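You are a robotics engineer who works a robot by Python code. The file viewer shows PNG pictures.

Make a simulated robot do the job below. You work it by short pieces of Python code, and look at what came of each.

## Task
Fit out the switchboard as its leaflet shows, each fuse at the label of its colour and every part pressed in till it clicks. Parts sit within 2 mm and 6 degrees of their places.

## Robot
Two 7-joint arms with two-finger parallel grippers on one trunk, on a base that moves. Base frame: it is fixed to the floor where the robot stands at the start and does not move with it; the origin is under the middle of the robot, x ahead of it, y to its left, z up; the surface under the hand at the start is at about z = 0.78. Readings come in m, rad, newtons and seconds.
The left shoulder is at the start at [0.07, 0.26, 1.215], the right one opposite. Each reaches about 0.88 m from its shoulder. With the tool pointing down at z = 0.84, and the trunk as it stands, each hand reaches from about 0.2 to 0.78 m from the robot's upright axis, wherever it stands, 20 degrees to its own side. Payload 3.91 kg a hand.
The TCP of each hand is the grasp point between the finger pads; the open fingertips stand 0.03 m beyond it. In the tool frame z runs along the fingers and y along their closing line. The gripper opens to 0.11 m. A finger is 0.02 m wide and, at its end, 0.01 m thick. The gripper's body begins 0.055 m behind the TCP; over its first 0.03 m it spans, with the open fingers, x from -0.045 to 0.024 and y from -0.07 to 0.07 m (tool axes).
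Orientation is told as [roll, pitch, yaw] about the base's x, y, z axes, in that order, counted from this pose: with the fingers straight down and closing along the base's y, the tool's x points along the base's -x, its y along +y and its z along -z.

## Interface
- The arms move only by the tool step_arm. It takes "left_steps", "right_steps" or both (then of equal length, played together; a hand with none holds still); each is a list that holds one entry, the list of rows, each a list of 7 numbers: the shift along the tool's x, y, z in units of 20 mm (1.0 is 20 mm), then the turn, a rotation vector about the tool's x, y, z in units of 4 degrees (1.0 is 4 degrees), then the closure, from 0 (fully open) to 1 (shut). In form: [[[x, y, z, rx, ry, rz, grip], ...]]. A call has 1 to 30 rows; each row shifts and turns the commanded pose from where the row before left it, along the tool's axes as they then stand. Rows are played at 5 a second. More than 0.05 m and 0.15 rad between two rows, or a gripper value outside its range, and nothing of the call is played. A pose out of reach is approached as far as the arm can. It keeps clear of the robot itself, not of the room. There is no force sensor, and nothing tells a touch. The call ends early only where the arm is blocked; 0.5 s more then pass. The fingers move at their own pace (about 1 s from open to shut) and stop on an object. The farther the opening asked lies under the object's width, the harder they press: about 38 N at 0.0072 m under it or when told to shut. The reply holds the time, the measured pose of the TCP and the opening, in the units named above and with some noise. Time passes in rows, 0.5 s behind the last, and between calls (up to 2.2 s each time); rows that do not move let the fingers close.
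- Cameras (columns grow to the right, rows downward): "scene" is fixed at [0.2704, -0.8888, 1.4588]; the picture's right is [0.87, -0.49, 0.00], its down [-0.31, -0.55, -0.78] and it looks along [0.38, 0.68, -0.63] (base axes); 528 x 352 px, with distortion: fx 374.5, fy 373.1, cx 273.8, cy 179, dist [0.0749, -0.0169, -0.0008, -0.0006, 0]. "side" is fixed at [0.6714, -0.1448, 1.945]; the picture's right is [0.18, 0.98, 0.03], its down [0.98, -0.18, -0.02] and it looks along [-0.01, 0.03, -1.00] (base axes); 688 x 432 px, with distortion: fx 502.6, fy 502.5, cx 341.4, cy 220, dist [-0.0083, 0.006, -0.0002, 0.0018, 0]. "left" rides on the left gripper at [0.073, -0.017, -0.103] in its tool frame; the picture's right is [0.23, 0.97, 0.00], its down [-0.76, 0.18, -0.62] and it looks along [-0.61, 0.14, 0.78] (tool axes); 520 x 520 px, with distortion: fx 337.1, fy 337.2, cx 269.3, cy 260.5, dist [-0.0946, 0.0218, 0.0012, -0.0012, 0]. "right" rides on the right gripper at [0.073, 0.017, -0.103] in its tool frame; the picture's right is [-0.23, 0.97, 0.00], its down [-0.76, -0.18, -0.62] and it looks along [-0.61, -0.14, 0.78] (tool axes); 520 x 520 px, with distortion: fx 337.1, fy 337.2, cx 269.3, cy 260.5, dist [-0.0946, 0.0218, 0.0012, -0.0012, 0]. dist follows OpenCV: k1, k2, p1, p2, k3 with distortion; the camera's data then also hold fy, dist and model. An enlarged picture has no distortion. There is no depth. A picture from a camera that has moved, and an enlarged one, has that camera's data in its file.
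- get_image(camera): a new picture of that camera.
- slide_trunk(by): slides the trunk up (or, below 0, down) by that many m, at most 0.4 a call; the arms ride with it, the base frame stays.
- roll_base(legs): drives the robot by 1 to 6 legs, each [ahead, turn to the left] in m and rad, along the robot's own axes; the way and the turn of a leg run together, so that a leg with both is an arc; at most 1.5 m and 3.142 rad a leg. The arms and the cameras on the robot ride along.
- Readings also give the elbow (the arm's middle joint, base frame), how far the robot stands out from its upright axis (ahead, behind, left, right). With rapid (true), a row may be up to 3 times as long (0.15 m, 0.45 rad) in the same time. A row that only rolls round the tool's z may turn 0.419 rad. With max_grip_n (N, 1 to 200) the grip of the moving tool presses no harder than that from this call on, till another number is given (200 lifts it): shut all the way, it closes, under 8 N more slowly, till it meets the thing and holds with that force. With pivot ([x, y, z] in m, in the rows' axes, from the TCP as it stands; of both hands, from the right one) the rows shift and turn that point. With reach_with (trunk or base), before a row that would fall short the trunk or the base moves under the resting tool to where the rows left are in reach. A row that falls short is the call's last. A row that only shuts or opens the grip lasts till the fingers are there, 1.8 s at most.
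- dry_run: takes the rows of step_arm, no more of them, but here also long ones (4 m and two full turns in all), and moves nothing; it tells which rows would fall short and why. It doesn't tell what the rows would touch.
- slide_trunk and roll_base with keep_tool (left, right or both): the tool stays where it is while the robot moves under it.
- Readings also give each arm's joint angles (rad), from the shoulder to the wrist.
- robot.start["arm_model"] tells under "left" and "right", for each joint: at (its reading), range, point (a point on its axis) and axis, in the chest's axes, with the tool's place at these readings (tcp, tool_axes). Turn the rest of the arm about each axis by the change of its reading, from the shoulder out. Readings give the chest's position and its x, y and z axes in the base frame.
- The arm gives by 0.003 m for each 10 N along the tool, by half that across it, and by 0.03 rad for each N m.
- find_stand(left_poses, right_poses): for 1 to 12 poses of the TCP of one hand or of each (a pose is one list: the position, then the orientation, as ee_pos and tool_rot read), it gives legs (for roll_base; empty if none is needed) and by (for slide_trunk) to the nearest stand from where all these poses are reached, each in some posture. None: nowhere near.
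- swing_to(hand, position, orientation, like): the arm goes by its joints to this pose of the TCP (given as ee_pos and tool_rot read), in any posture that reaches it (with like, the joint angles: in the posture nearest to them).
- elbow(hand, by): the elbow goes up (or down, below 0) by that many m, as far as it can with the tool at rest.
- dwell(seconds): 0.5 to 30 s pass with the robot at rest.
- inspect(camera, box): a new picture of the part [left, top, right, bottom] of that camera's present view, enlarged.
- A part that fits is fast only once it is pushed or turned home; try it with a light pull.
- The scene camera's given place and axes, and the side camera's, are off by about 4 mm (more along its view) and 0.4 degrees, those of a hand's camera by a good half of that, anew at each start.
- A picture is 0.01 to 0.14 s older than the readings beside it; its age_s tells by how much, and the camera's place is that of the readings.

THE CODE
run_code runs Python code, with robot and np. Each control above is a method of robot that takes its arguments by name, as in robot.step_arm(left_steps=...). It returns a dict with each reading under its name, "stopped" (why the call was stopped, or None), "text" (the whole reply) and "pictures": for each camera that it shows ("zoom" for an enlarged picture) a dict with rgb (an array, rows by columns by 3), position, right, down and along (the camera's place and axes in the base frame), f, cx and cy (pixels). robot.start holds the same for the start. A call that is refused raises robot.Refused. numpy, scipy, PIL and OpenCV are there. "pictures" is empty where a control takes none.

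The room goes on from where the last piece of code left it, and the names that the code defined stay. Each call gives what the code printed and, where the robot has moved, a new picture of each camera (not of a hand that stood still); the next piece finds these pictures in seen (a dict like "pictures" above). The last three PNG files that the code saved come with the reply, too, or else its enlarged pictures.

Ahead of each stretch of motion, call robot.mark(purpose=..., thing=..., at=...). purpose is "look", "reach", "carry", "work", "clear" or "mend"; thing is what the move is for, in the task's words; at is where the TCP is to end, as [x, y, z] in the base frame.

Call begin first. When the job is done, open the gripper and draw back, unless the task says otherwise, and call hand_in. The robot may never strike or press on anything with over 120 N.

Request:
begin()

```text
The code runs in /workdir/runs/start0.
clock: 0.0
left_ee_pos: [0.5241, 0.0332, 1.0521]
left_tool_rot: [0.0, 0.002, 0.001]
left_grip_width: 0.1099
left_joint angles: [1.892, 0.066, -1.723, 1.511, -1.459, 0.33, 3.011]
left_elbow: [0.4327, 0.2542, 1.3286]
right_ee_pos: [0.512, -0.3627, 1.1187]
right_tool_rot: [-0.001, 0.0, 0.0]
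right_grip_width: 0.1102
right_joint angles: [2.246, 0.749, -2.087, 1.754, -1.459, 0.464, 2.475]
right_elbow: [0.3094, -0.4986, 1.389]
trunk travel left (down, up): [-0.725, 0.215]
robot x, y, heading: [-0.0022, 0.0003, -0.001]
stands out: [0.569, 0.284, 0.327, 0.58]
chest position: [-0.0, -0.0014, 1.2159]
chest axes: [[1.0, 0.0, -0.0002], [0.0, 1.0, 0.0002], [0.0002, -0.0002, 1.0]]
at 0 s; pictures: scene, right, left, side
```

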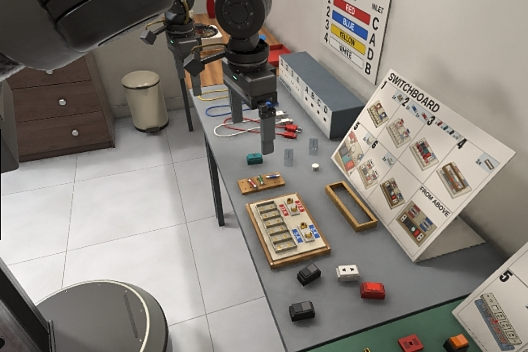

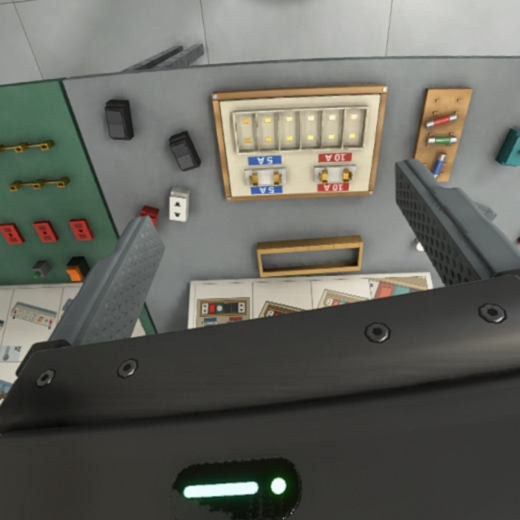

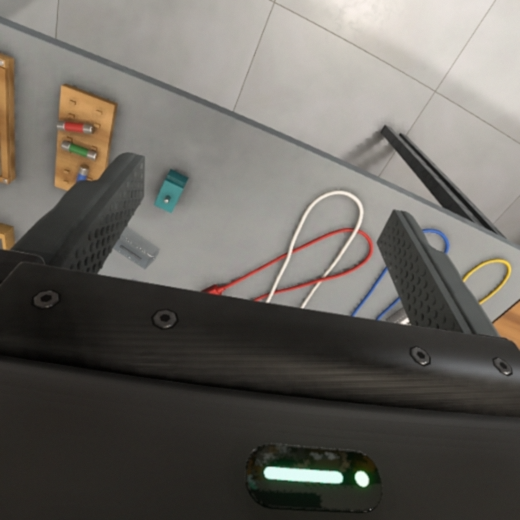

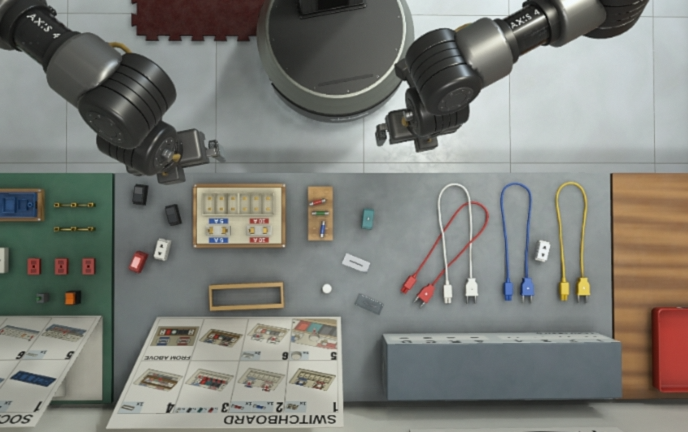

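```python
import numpy as np
from PIL import Image
print(robot.start.keys())
print(robot.start['arm_model'])
r=robot.inspect(camera='scene', box=[330,60,520,270])
print(r['text'], r['pictures'].keys(), {k:(v if k!='rgb' else v.shape) for k,v in r['pictures']['zoom'].items()})
r2=robot.inspect(camera='side', box=[110,305,350,432])
r3=robot.inspect(camera='side', box=[115,170,395,320])
```

```text
dict_keys(['stopped', 'text', 'clock', 'left_ee_pos', 'left_tool_rot', 'left_grip_width', 'left_joint angles', 'left_elbow', 'right_ee_pos', 'right_tool_rot', 'right_grip_width', 'right_joint angles', 'right_elbow', 'trunk travel left (down, up)', 'robot x, y, heading', 'stands out', 'chest position', 'chest axes', 'pictures', 'arm_model'])
{'left': {'at': [1.89264, 0.06597, -1.72334, 1.51163, -1.45997, 0.32917, 3.00999], 'range': [[-1.15192, 2.96706], [-0.40143, 2.56563], [-2.56563, 2.56563], [0.03491, 2.51327], [-1.46608, 1.46608], [-2.00713, 2.00713], [-3.00197, 3.00197]], 'point': [[0.0698, 0.188, 0.0001], [0.0698, 0.2603, 0.0], [0.1772, 0.2678, 0.0359], [0.4313, 0.2547, 0.1157], [0.4989, 0.031, 0.1015], [0.5237, 0.0343, 0.0281], [0.5237, 0.0343, -0.0269]], 'axis': [[0.0, -1.0, 0.0002], [-0.3165, 0.0002, 0.9486], [-0.9465, -0.066, -0.3158], [0.3033, 0.1515, -0.9408], [-0.9384, -0.1242, -0.3226], [-0.1311, 0.9914, -0.0002], [0.0006, 0.0003, 1.0]], 'slides': [False, False, False, False, False, False, False], 'tcp': [0.5236, 0.0342, -0.1619], 'tool_axes': [[-1.0, 0.0001, 0.0006], [0.0001, 1.0, -0.0003], [-0.0006, -0.0003, -1.0]]}, 'right': {'at': [2.24641, 0.74787, -2.08811, 1.75318, -1.45997, 0.46496, 2.47435], 'range': [[-1.15192, 2.96706], [-0.40143, 2.56563], [-2.56563, 2.56563], [0.03491, 2.51327], [-1.46608, 1.46608], [-2.00713, 2.00713], [-3.00197, 3.00197]], 'point': [[0.0698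, -0.1876, 0.0001], [0.0698, -0.26, 0.0001], [0.1347, -0.3372, 0.0522], [0.3101, -0.4975, 0.1732], [0.4837, -0.3406, 0.1641], [0.5109, -0.3622, 0.0947], [0.5109, -0.3622, 0.0397]], 'axis': [[0.0, -1.0, 0.0002], [0.6255, -0.0001, -0.7802], [0.572, -0.68, 0.4587], [-0.2812, 0.3627, 0.8885], [0.7023, -0.5532, 0.4481], [0.6189, 0.7855, -0.0003], [-0.0004, 0.0, -1.0]], 'slides': [False, False, False, False, False, False, False], 'tcp': [0.5109, -0.3622, -0.0953], 'tool_axes': [[-1.0, 0.0001, 0.0004], [0.0001, 1.0, 0.0], [-0.0004, 0.0, -1.0]]}}
1.69 times; it has an f, cx and cy of its own dict_keys(['zoom']) {'position': array([ 0.2704, -0.8888,  1.4588]), 'right': array([ 0.8741, -0.4858,  0.    ]), 'down': array([-0.3062, -0.5509, -0.7764]), 'along': array([ 0.3771,  0.6786, -0.6303]), 'f': 634.0, 'cx': 80.3, 'cy': 200.2, 'age_s': 0.053, 'rgb': (354, 528, 3)}
at 0 s; pictures: 002_zoom.png, 003_zoom.png, 004_zoom.png
```

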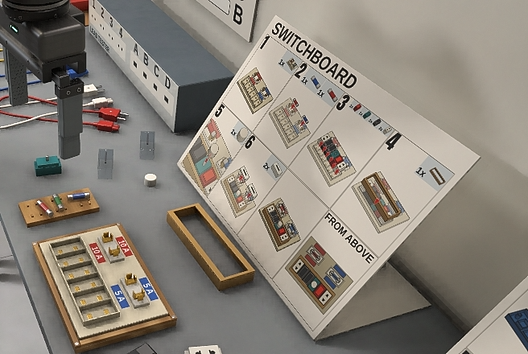

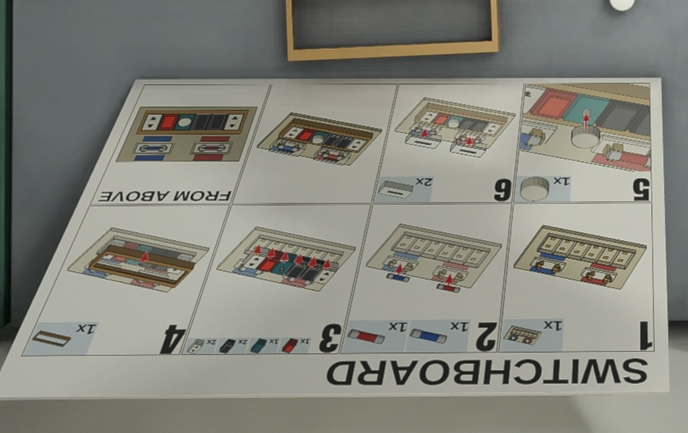

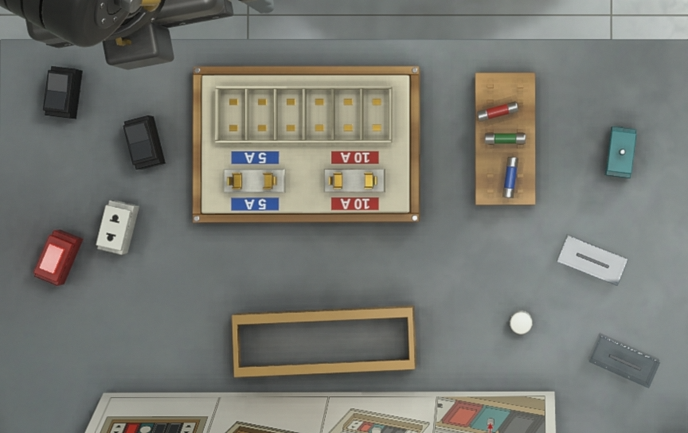

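```python
def zoom(cam, box, name=None, rot=0, scale=1):
    r=robot.inspect(camera=cam, box=box)
    p=r['pictures']['zoom']
    if name:
        im=Image.fromarray(p['rgb'])
        if rot: im=im.rotate(rot,expand=True)
        if scale!=1: im=im.resize((int(im.width*scale),int(im.height*scale)),Image.LANCZOS)
        im.save(name)
    return p
zoom('side',[135,318,240,378],'a.png',180,1.6)
zoom('side',[235,318,345,378],'b.png',180,1.6)
zoom('side',[120,360,240,420],'c.png',180,1.6)
```

```text
at 0 s; pictures: a.png, b.png, c.png
```

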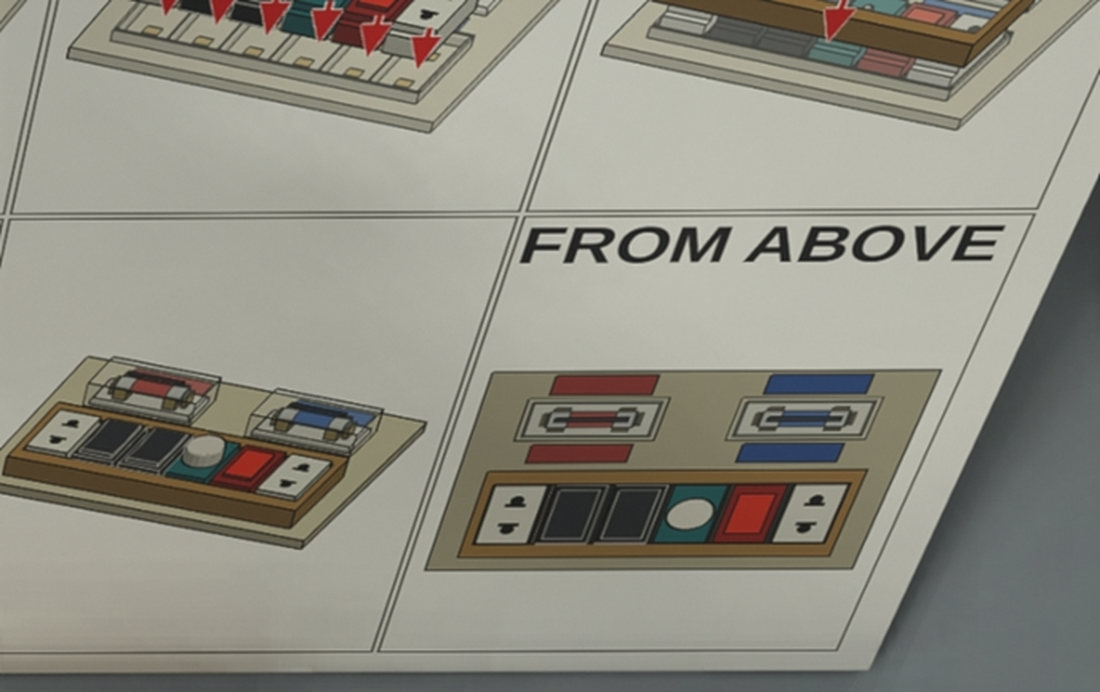

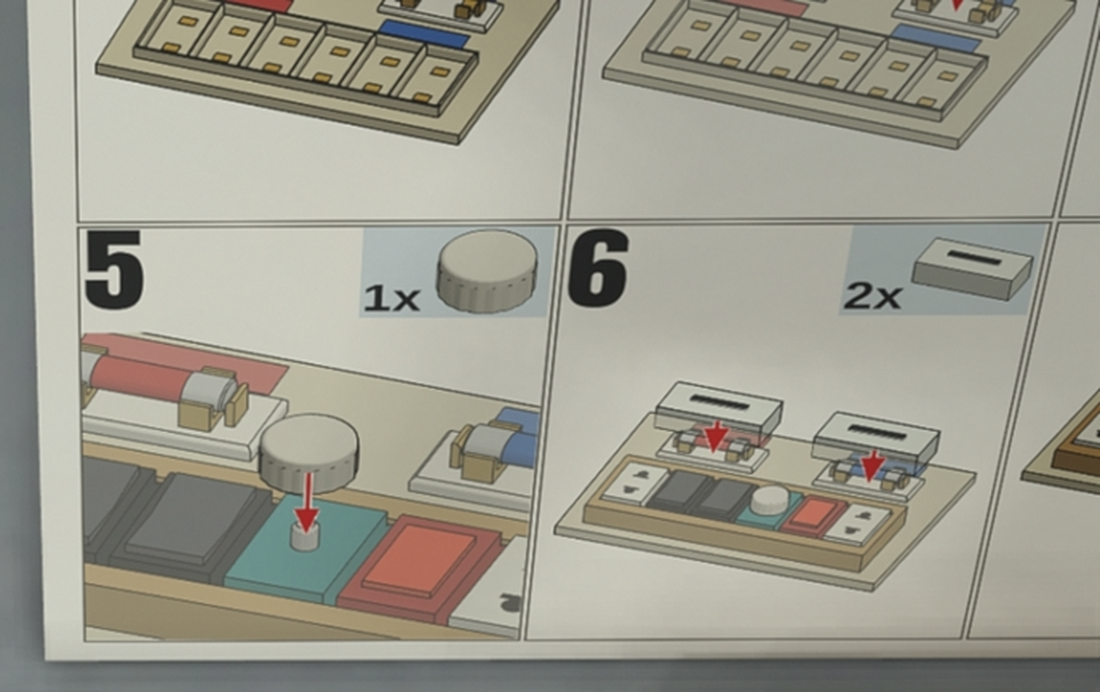

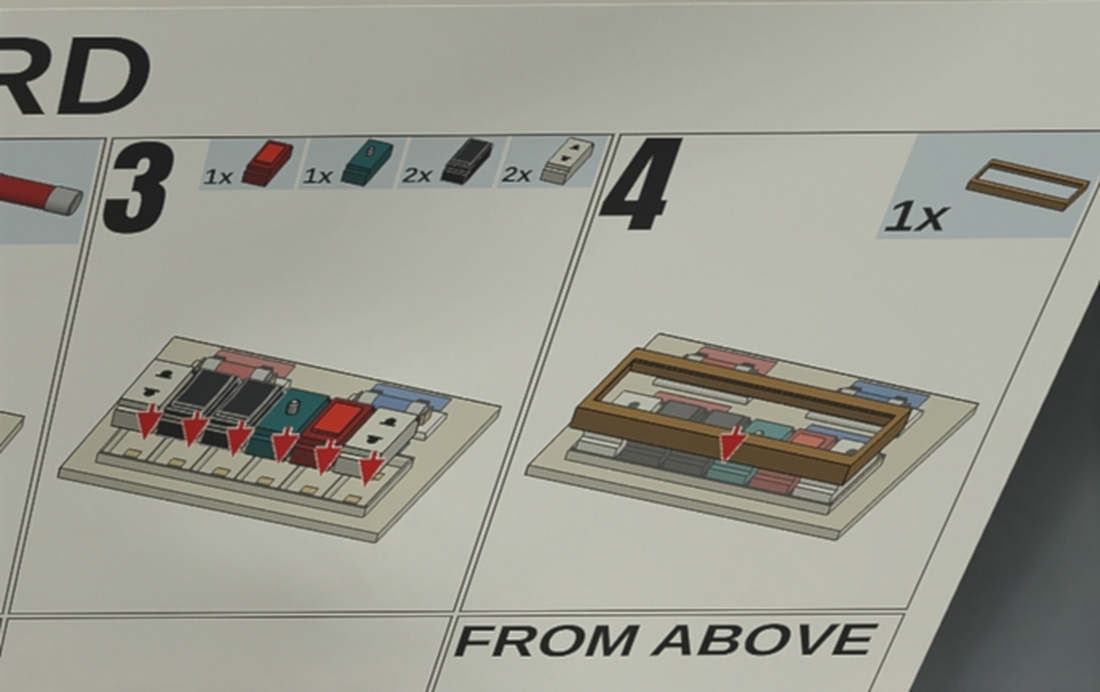

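```python
zoom('side',[230,360,350,420],'a.png',180,1.6)
zoom('side',[490,215,600,285],'b.png',180,1.6)
zoom('side',[145,320,205,357],'c.png',180,1.6)
```

```text
at 0 s; pictures: a.png, b.png, c.png
```

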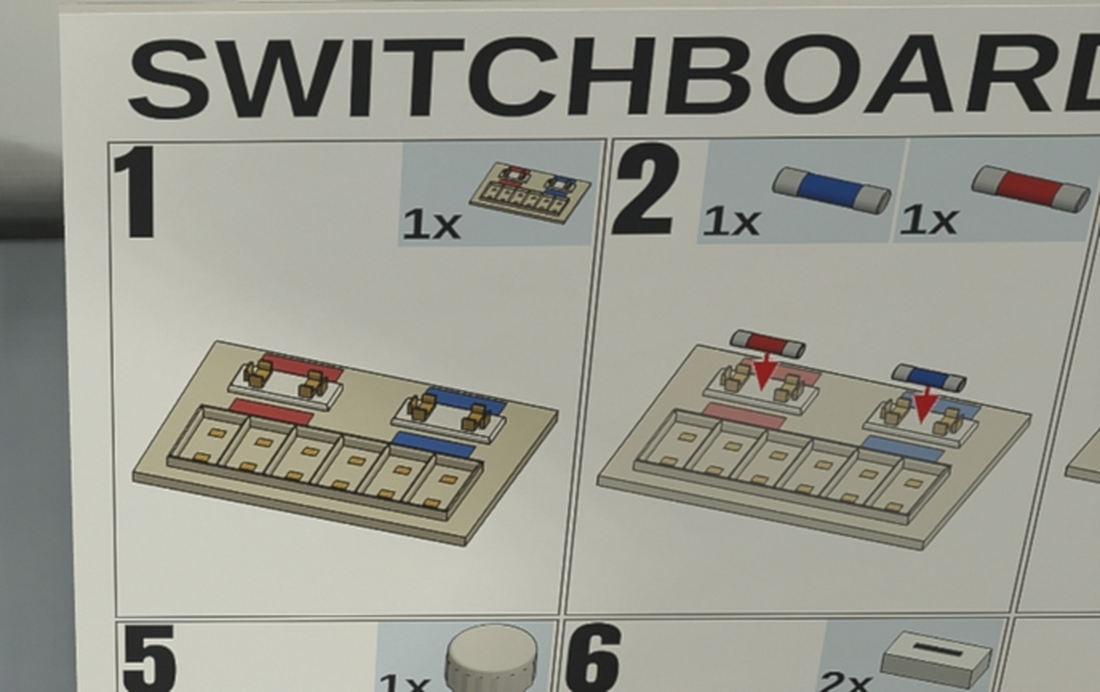

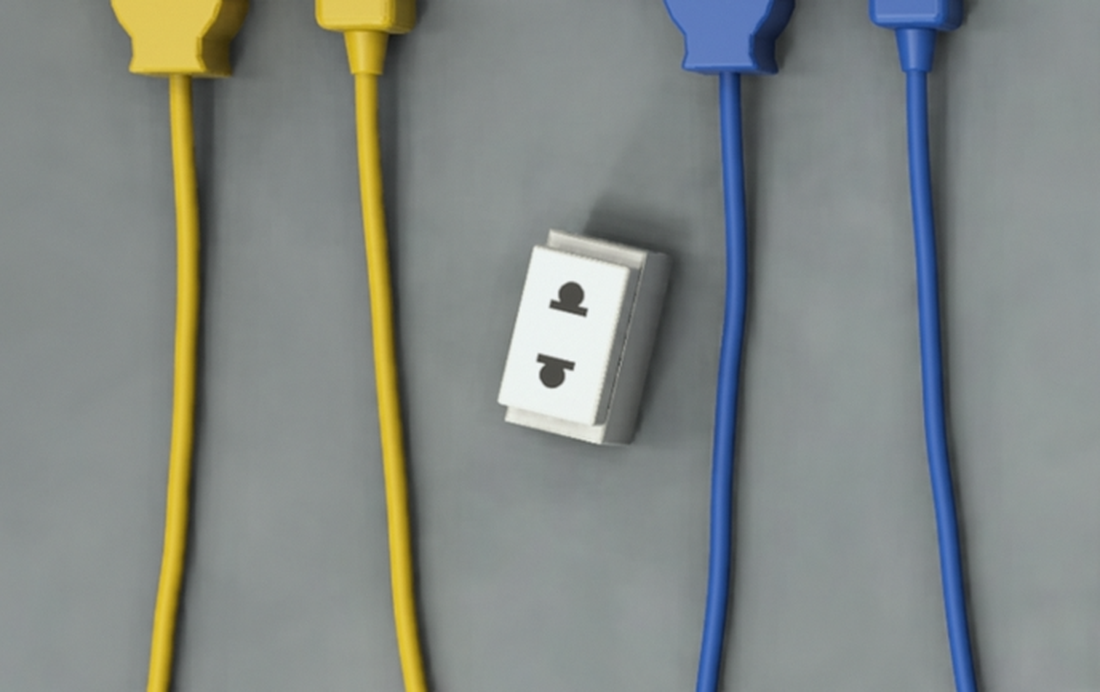

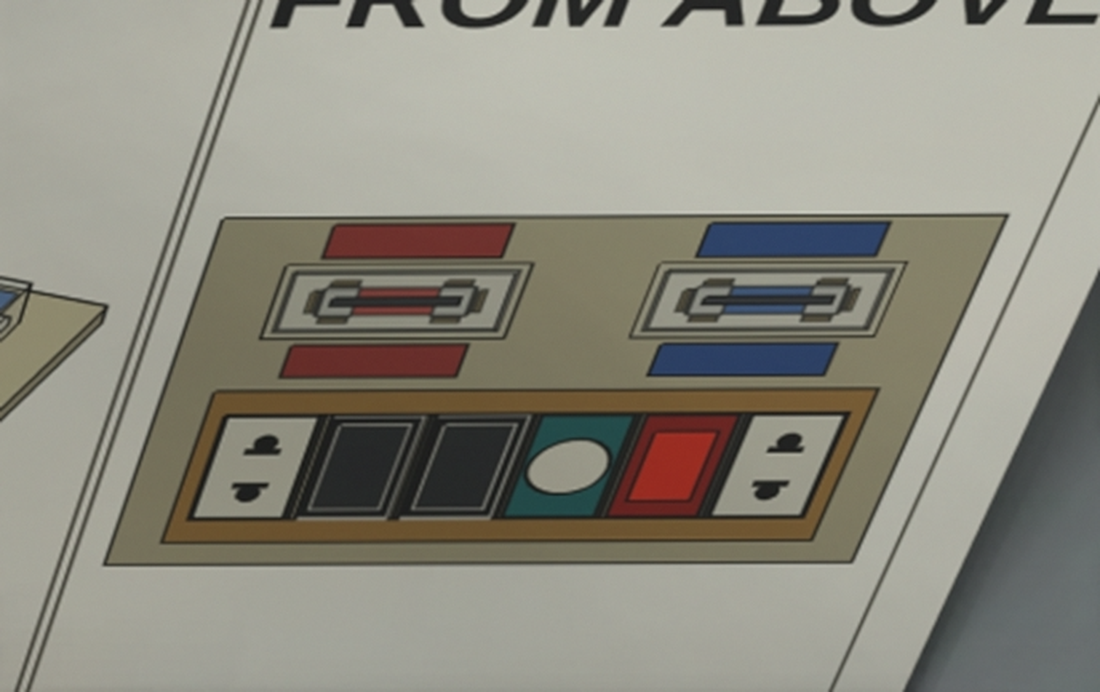

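```python
zoom('side',[185,178,295,252],'a.png',180,1.6)
zoom('side',[295,178,405,252],'b.png',180,1.6)
zoom('side',[115,178,235,280],'c.png',180,1.6)
```

```text
at 0 s; pictures: a.png, b.png, c.png
```

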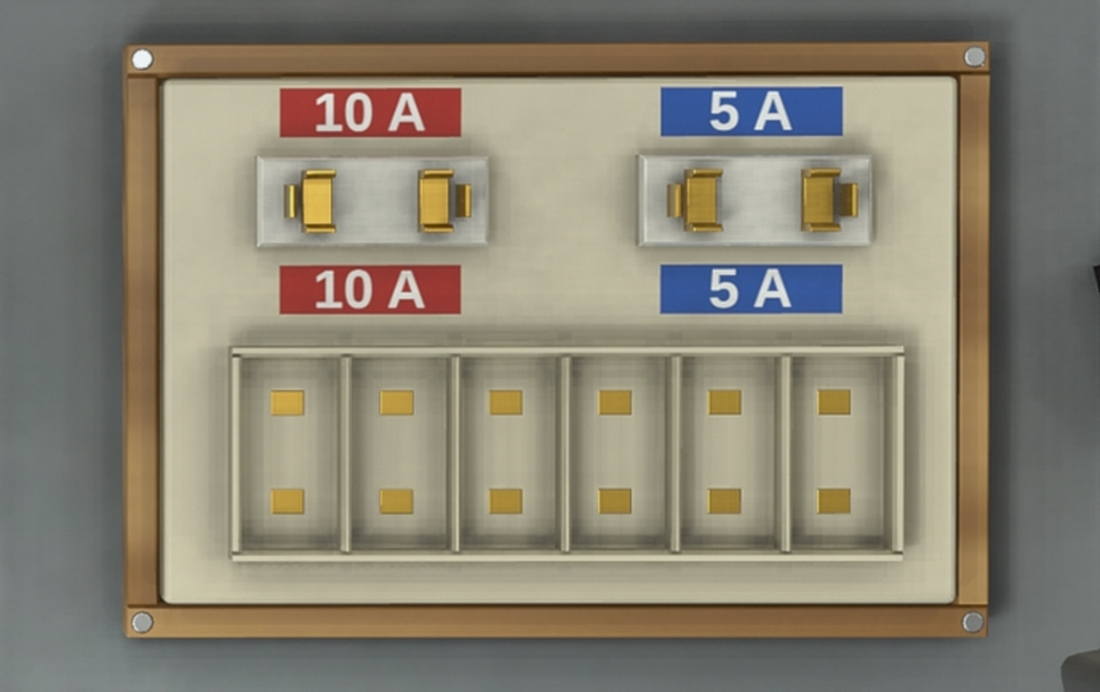

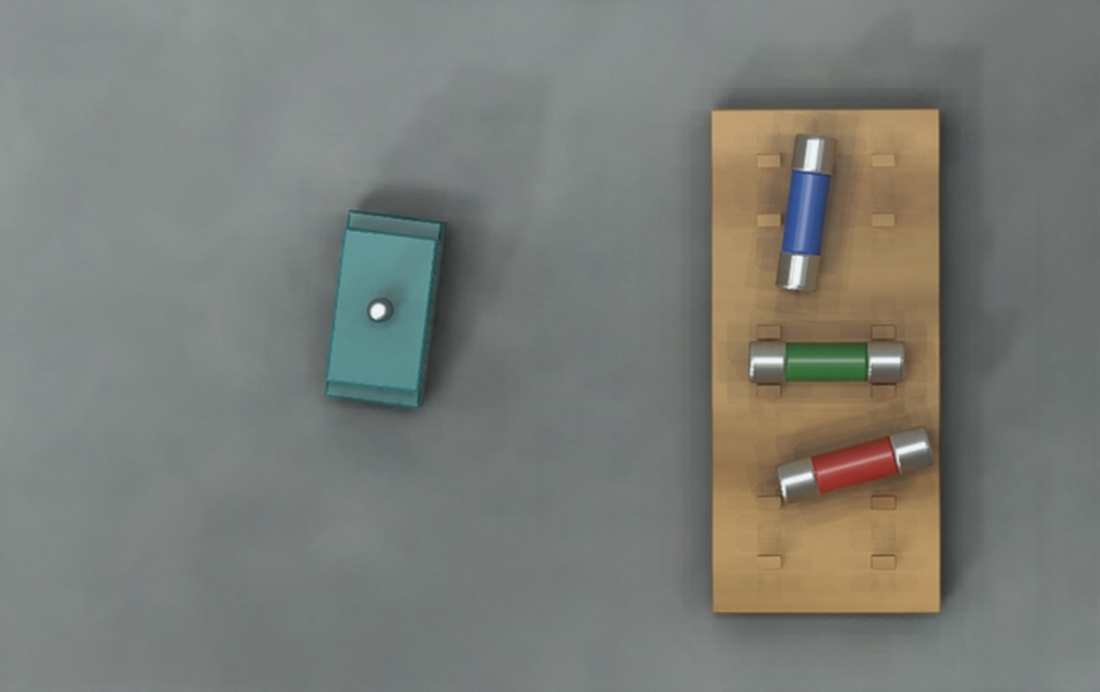

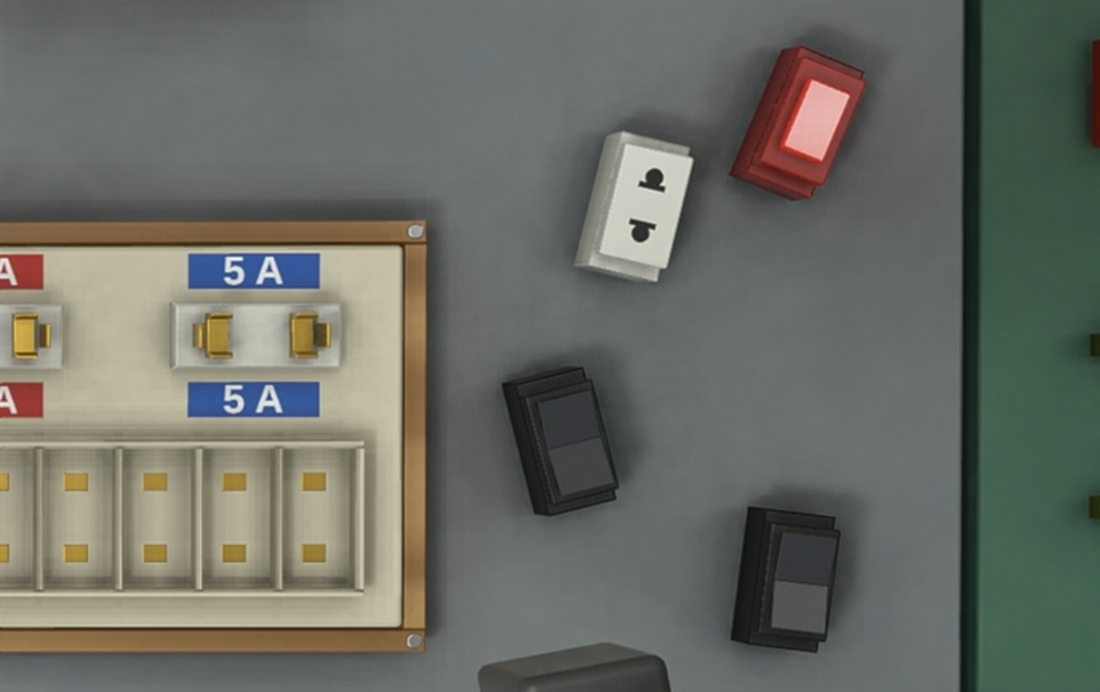

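```python
zoom('scene',[235,185,345,275],'a.png',0,2)
zoom('scene',[230,135,340,205],'b.png',0,2)
zoom('scene',[280,250,395,330],'c.png',0,2)
```

```text
at 0 s; pictures: a.png, b.png, c.png
```

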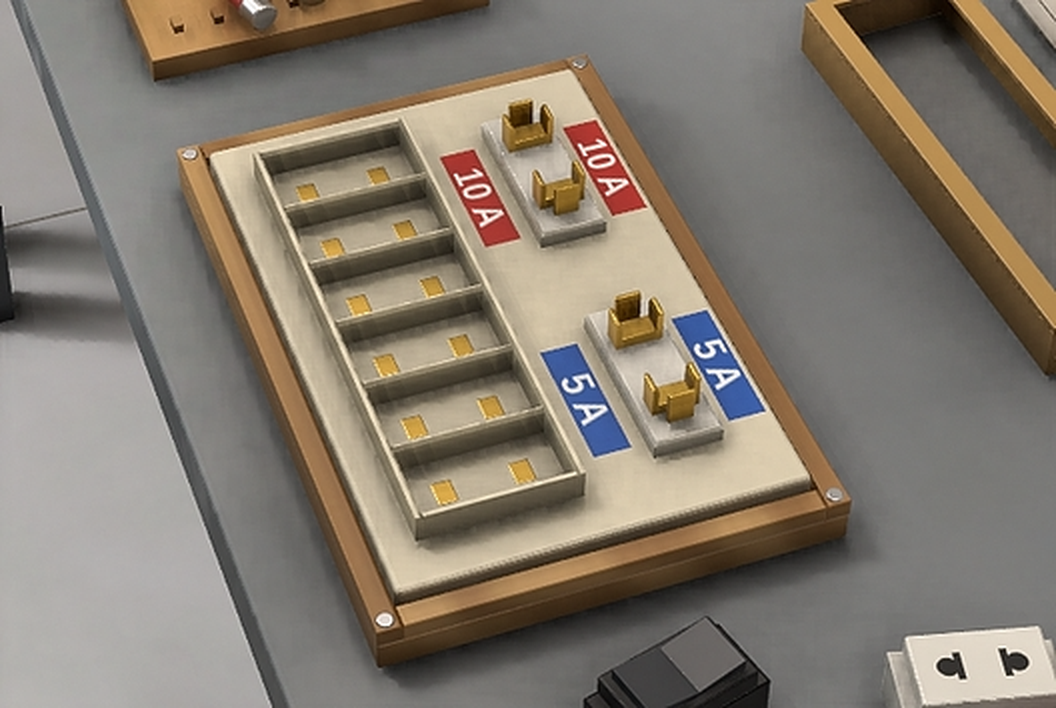

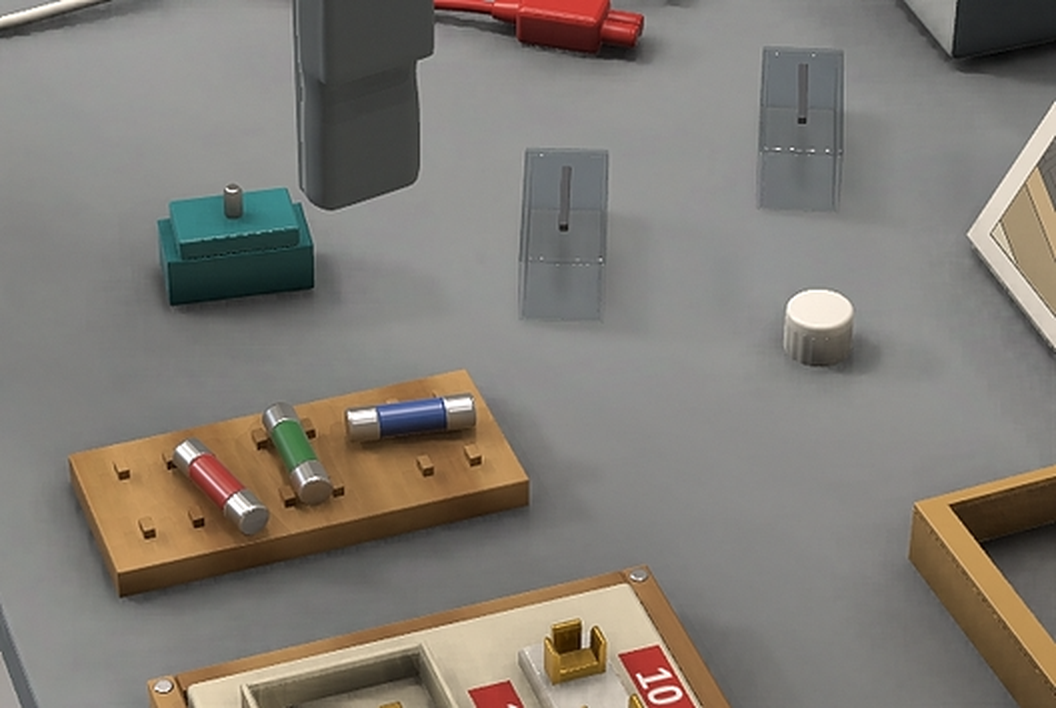

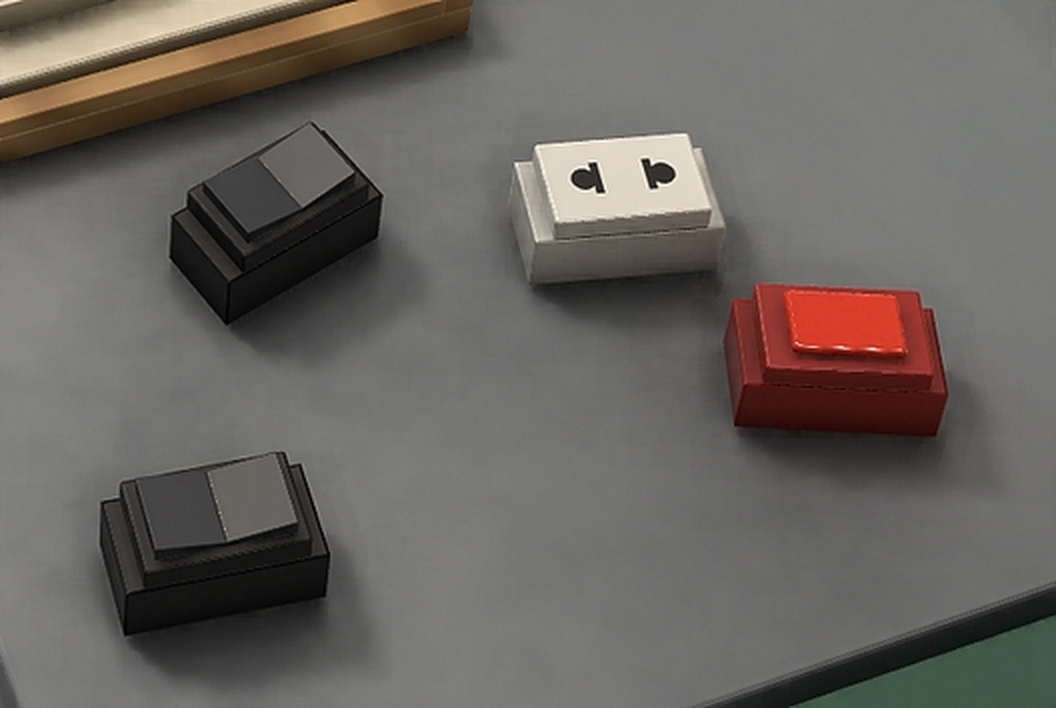

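```python
import cv2, pickle
from scipy.spatial.transform import Rotation as Rot
from scipy.optimize import least_squares
from scipy import ndimage as ndi
from PIL import ImageDraw
np.set_printoptions(precision=4, suppress=True, linewidth=160)
def Rc(p): return np.stack([p['right'],p['down'],p['along']],1)
def ray(p,u,v):
    d=Rc(p)@np.array([(u-p['cx'])/p['f'],(v-p['cy'])/p['f'],1.0]); return d/np.linalg.norm(d)
def hit(p,u,v,z):
    d=ray(p,u,v); o=np.array(p['position']); return o+d*(z-o[2])/d[2]
def proj(p,X):
    X=np.atleast_2d(X); c=(X-np.array(p['position']))@np.linalg.inv(Rc(p)).T
    return np.stack([p['f']*c[:,0]/c[:,2]+p['cx'],p['f']*c[:,1]/c[:,2]+p['cy']],1)
def tri(obs):
    A=np.zeros((3,3));b=np.zeros(3)
    for p,u,v in obs:
        d=ray(p,u,v);M=np.eye(3)-np.outer(d,d);A+=M;b+=M@np.array(p['position'])
    X=np.linalg.solve(A,b)
    return X,[float(np.linalg.norm(np.cross(X-p['position'],ray(p,u,v)))) for p,u,v in obs]
def show(p,name,scale=2,pts=None,lines=None):
    im=Image.fromarray(p['rgb']).resize((int(p['rgb'].shape[1]*scale),int(p['rgb'].shape[0]*scale)),Image.BICUBIC)
    d=ImageDraw.Draw(im)
    if pts is not None:
        for i,(u,v) in enumerate(pts):
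            U,V=(u+.5)*scale-.5,(v+.5)*scale-.5
            d.line([U-4,V,U+4,V],fill=(255,0,255));d.line([U,V-4,U,V+4],fill=(255,0,255));d.text((U+4,V+2),str(i),fill=(255,0,255))
    if lines is not None:
        for L in lines:
            d.line([tuple((np.array(q)+.5)*scale-.5) for q in L],fill=(0,255,0))
    im.save(name)
S0={}
S0['side_board']=zoom('side',[183,178,298,250])
S0['scene_board']=zoom('scene',[235,185,345,275])
S0['right_board']=zoom('right',[205,50,395,240])
S0['right_fuse']=zoom('right',[390,80,520,210])
S0['left_fuse']=zoom('left',[40,80,200,240])
for k,p in S0.items(): print(k,{a:(b if a!='rgb' else b.shape) for a,b in p.items()})
show(S0['right_board'],'a.png');show(S0['right_fuse'],'b.png');show(S0['left_fuse'],'c.png')
print({k:{a:(b if a!='rgb' else b.shape) for a,b in p.items()} for k,p in robot.start['pictures'].items()})
```

```text
side_board {'position': array([ 0.6714, -0.1448,  1.945 ]), 'right': array([0.1831, 0.9828, 0.0259]), 'down': array([ 0.983 , -0.1826, -0.0198]), 'along': array([-0.0147,  0.0291, -0.9995]), 'f': 2997.3, 'cx': 947.0, 'cy': 252.2, 'age_s': 0.095, 'rgb': (433, 688, 3)}
scene_board {'position': array([ 0.2704, -0.8888,  1.4588]), 'right': array([ 0.8741, -0.4858,  0.    ]), 'down': array([-0.3062, -0.5509, -0.7764]), 'along': array([ 0.3771,  0.6786, -0.6303]), 'f': 1475.6, 'cx': 200.4, 'cy': -23.9, 'age_s': 0.053, 'rgb': (354, 528, 3)}
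right_board {'position': array([ 0.4393, -0.3437,  1.224 ]), 'right': array([ 0.2272,  0.9738, -0.0004]), 'down': array([ 0.7626, -0.1777,  0.622 ]), 'along': array([ 0.6057, -0.1416, -0.783 ]), 'f': 870.1, 'cx': 174.9, 'cy': 572.8, 'age_s': 0.02, 'rgb': (520, 520, 3)}
right_fuse {'position': array([ 0.4393, -0.3437,  1.224 ]), 'right': array([ 0.2272,  0.9738, -0.0004]), 'down': array([ 0.7626, -0.1777,  0.622 ]), 'along': array([ 0.6057, -0.1416, -0.783 ]), 'f': 1176.9, 'cx': -428.5, 'cy': 690.9, 'age_s': 0.02, 'rgb': (520, 520, 3)}
left_fuse {'position': array([0.4512, 0.0179, 1.157 ]), 'right': array([-0.2266,  0.974 , -0.0004]), 'down': array([0.7624, 0.1776, 0.6223]), 'along': array([ 0.6062,  0.1406, -0.7828]), 'f': 1000.0, 'cx': 726.1, 'cy': 577.2, 'age_s': 0.021, 'rgb': (520, 520, 3)}
{'scene': {'position': array([ 0.2704, -0.8888,  1.4588]), 'right': array([ 0.8741, -0.4858,  0.    ]), 'down': array([-0.3062, -0.5509, -0.7764]), 'along': array([ 0.3771,  0.6786, -0.6303]), 'f': 374.5, 'cx': 273.8, 'cy': 179.0, 'fy': 373.1, 'dist': array([ 0.0749, -0.0169, -0.0008, -0.0006,  0.    ]), 'model': 'radial', 'age_s': 0.053, 'rgb': (352, 528, 3)}, 'right': {'position': array([ 0.4393, -0.3437,  1.224 ]), 'right': array([ 0.2272,  0.9738, -0.0004]), 'down': array([ 0.7626, -0.1777,  0.622 ]), 'along': array([ 0.6057, -0.1416, -0.783 ]), 'f': 337.1, 'cx': 269.3, 'cy': 260.5, 'fy': 337.2, 'dist': array([-0.0946,  0.0218,  0.0012, -0.0012,  0.    ]), 'model': 'radial', 'age_s': 0.02, 'rgb': (520, 520, 3)}, 'left': {'position': array([0.4512, 0.0179, 1.157 ]), 'right': array([-0.2266,  0.974 , -0.0004]), 'down': array([0.7624, 0.1776, 0.6223]), 'along': array([ 0.6062,  0.1406, -0.7828]), 'f': 337.1, 'cx': 269.3, 'cy': 260.5, 'fy': 337.2, 'dist': array([-0.0946,  0.0218,  0.0012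, -0.0012,  0.    ]), 'model': 'radial', 'age_s': 0.021, 'rgb': (520, 520, 3)}, 'side': {'position': array([ 0.6714, -0.1448,  1.945 ]), 'right': array([0.1831, 0.9828, 0.0259]), 'down': array([ 0.983 , -0.1826, -0.0198]), 'along': array([-0.0147,  0.0291, -0.9995]), 'f': 502.6, 'cx': 341.4, 'cy': 220.0, 'fy': 502.5, 'dist': array([-0.0083,  0.006 , -0.0002,  0.0018,  0.    ]), 'model': 'radial', 'age_s': 0.095, 'rgb': (432, 688, 3)}}
at 0 s; pictures: a.png, b.png, c.png
```

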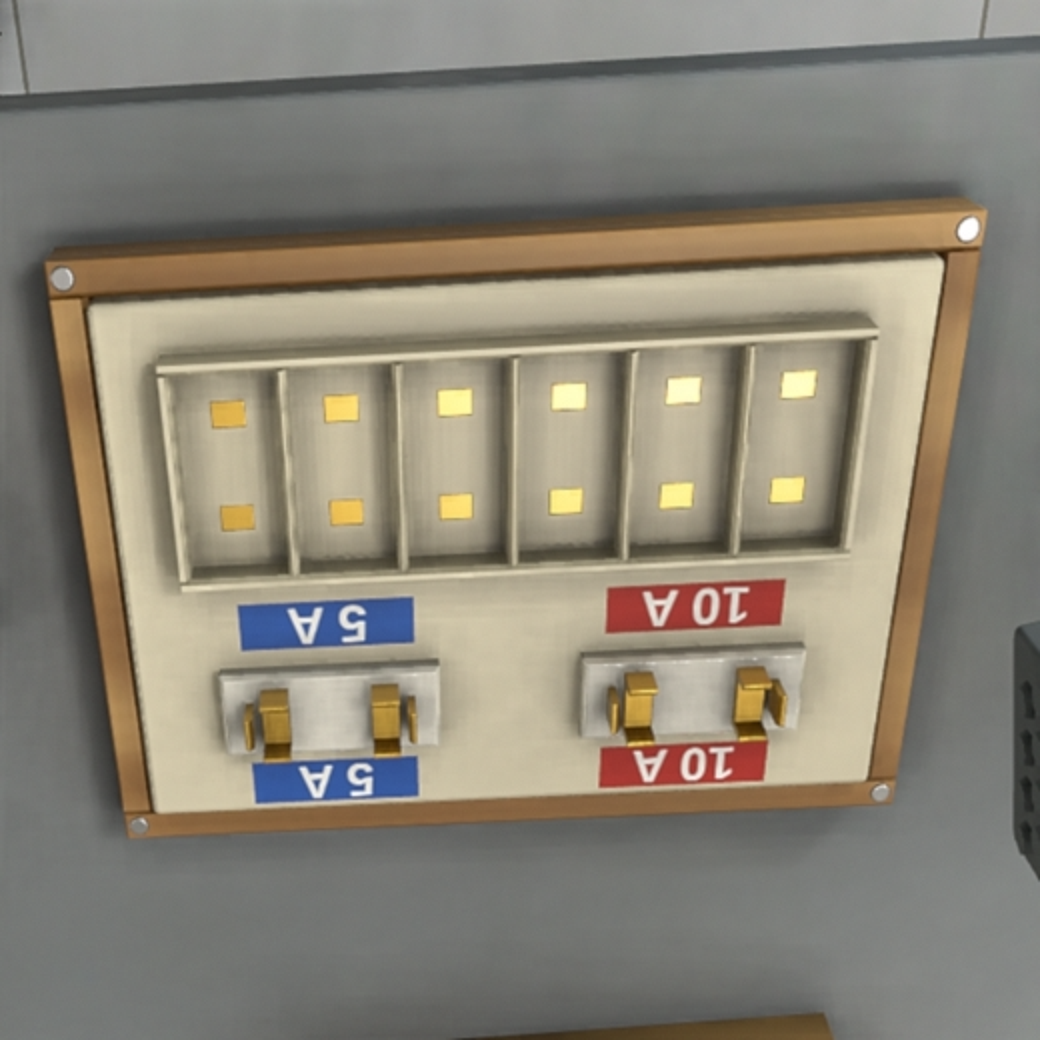

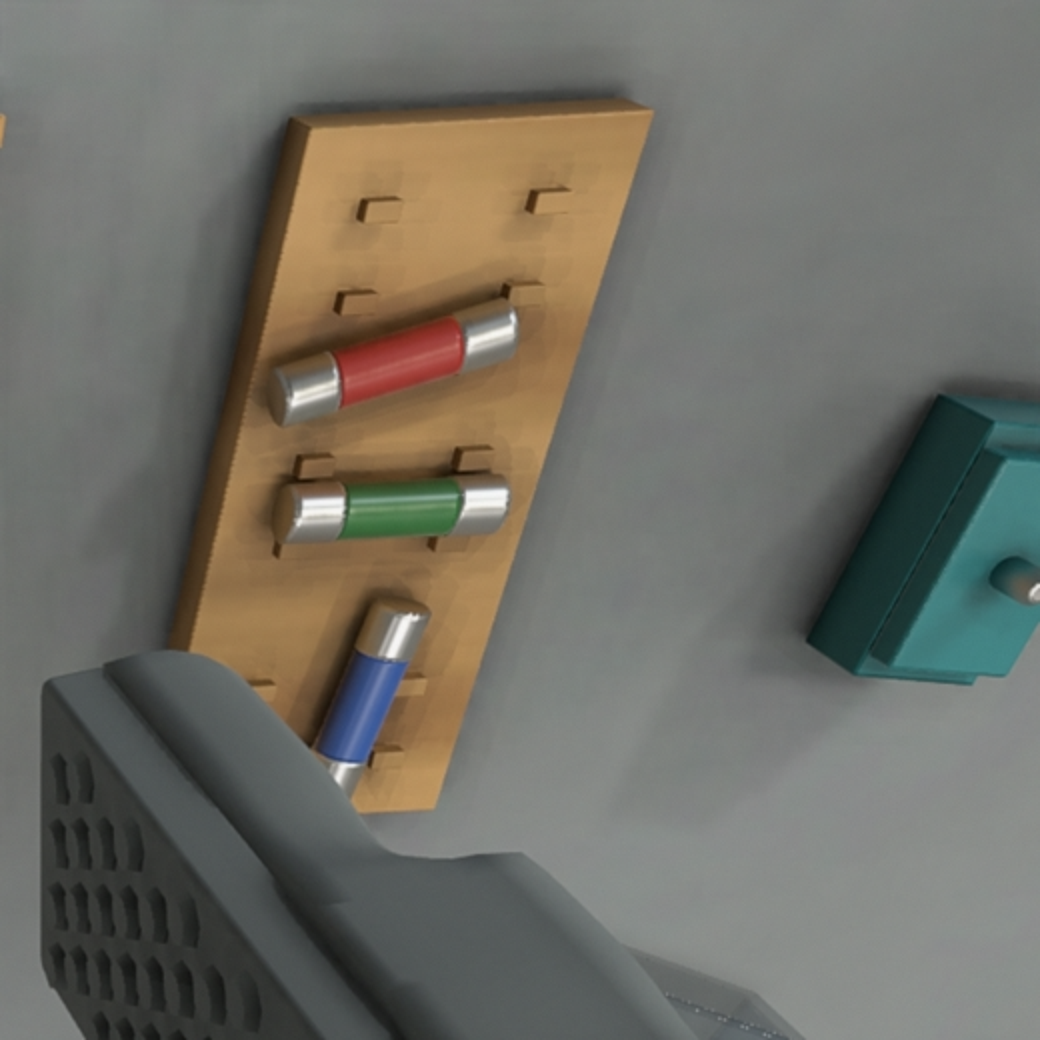

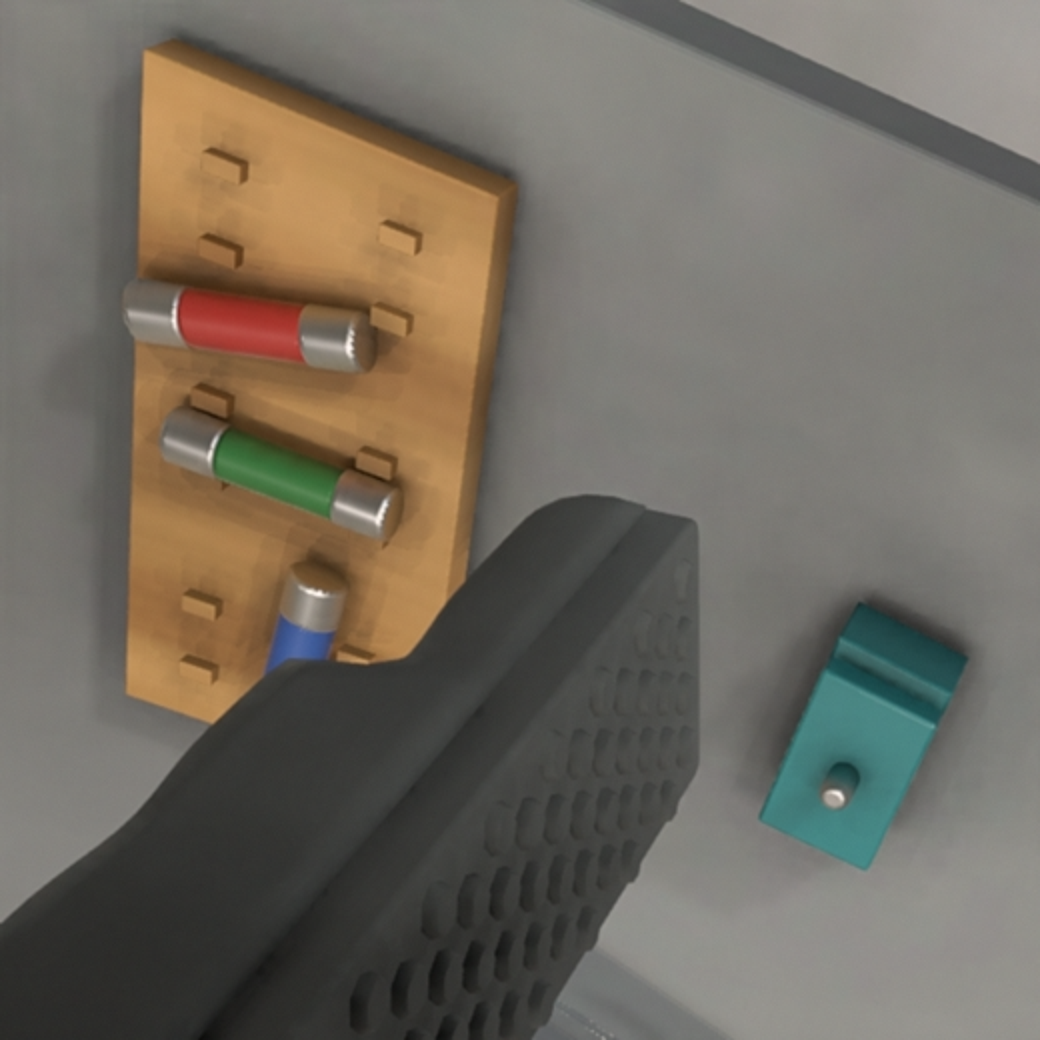

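```python
def gold(p,thr=60,minA=30):
    a=p['rgb'].astype(float)
    s=(a[...,0]+a[...,1])/2-a[...,2]
    return s
def blobs(mask,minA,maxA=1e9):
    l,n=ndi.label(mask);out=[]
    for i in range(1,n+1):
        m=l==i;A=m.sum()
        if minA<=A<=maxA:
            m=ndi.binary_fill_holes(m)
            ys,xs=np.nonzero(m);out.append((xs.mean(),ys.mean(),len(xs)))
    return out
for k,n in zip(['side_board','scene_board','right_board'],'abc'):
    p=S0[k]; s=gold(p)
    b=blobs(s>62,40,600)
    print(k); print(np.array(b))
    show(p,n+'.png',2,[(x,y) for x,y,_ in b])
```

```text
side_board
[[ 67.4667  71.0157 255.    ]
 [607.6154 129.8881 143.    ]
 [508.1429 122.5932 322.    ]
 [159.5683 122.5    278.    ]
 [229.5341 122.5233 279.    ]
 [299.4317 122.5    278.    ]
 [369.0717 122.6177 293.    ]
 [438.484  122.5267 281.    ]
 [ 65.3126 174.6805 435.    ]
 [438.5034 185.1453 296.    ]
 [508.1207 185.3839 323.    ]
 [159.5034 185.9527 296.    ]
 [229.4714 185.9293 297.    ]
 [299.3671 185.6399 286.    ]
 [369.0341 185.5222 293.    ]
 [505.0106 313.8936  94.    ]
 [258.5325 314.4416  77.    ]
 [393.9474 314.2105  95.    ]
 [146.716  314.5926  81.    ]]
scene_board
[[172.9042   4.4042 240.    ]
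 [246.2342  40.2432 111.    ]
 [259.525   52.25    40.    ]
 [263.3496  65.6179 246.    ]
 [141.5152  64.7576 132.    ]
 [293.4632  65.9263  95.    ]
 [280.3597  94.5908 303.    ]
 [305.1481  85.4815  54.    ]
 [188.4333  87.7667  60.    ]
 [153.1765  96.3088  68.    ]
 [313.3394  99.1651 109.    ]
 [201.7568 114.9865  74.    ]
 [165.8025 123.7284  81.    ]
 [215.593  143.3837  86.    ]
 [313.1837 148.5102  49.    ]
 [178.8723 152.4574  94.    ]
 [317.4409 162.9457 313.    ]
 [229.7708 172.7604  96.    ]
 [192.5922 182.3204 103.    ]
 [337.1557 196.5546 366.    ]
 [244.9238 203.3714 105.    ]
 [206.8148 213.3704 108.    ]
 [260.5    235.5    110.    ]
 [221.6083 245.7833 120.    ]
 [367.4784 261.6079 278.    ]
 [275.5291 287.1839 446.    ]
 [212.2798 304.772  193.    ]]
right_board
[[325.9318 115.8182  44.    ]
 [ 33.5954 166.3003 393.    ]
 [475.5683 191.5154 227.    ]
 [279.5055 197.5275  91.    ]
 [227.0575 200.7301 226.    ]
 [170.2116 203.6722 241.    ]
 [113.7415 206.5805 236.    ]
 [393.1872 244.6575 219.    ]
 [337.7926 247.3272 217.    ]
 [282.8558 249.9581 215.    ]
 [227.5766 252.9685 222.    ]
 [172.9587 255.6743 218.    ]
 [118.3399 258.1872 203.    ]
 [452.2048 339.6265  83.    ]
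 [375.0744 347.6997 363.    ]
 [ 60.8882 359.8075 322.    ]
 [319.1236 350.6034 348.    ]
 [192.481  356.4367 316.    ]
 [390.15   352.6167  60.    ]
 [137.4    359.1051 295.    ]
 [306.9545 357.5227  44.    ]
 [375.4286 368.5714  77.    ]
 [320.0735 370.9853  68.    ]
 [193.1395 375.5814  43.    ]
 [373.2683 384.8171  82.    ]]
at 0 s; pictures: a.png, b.png, c.png
```

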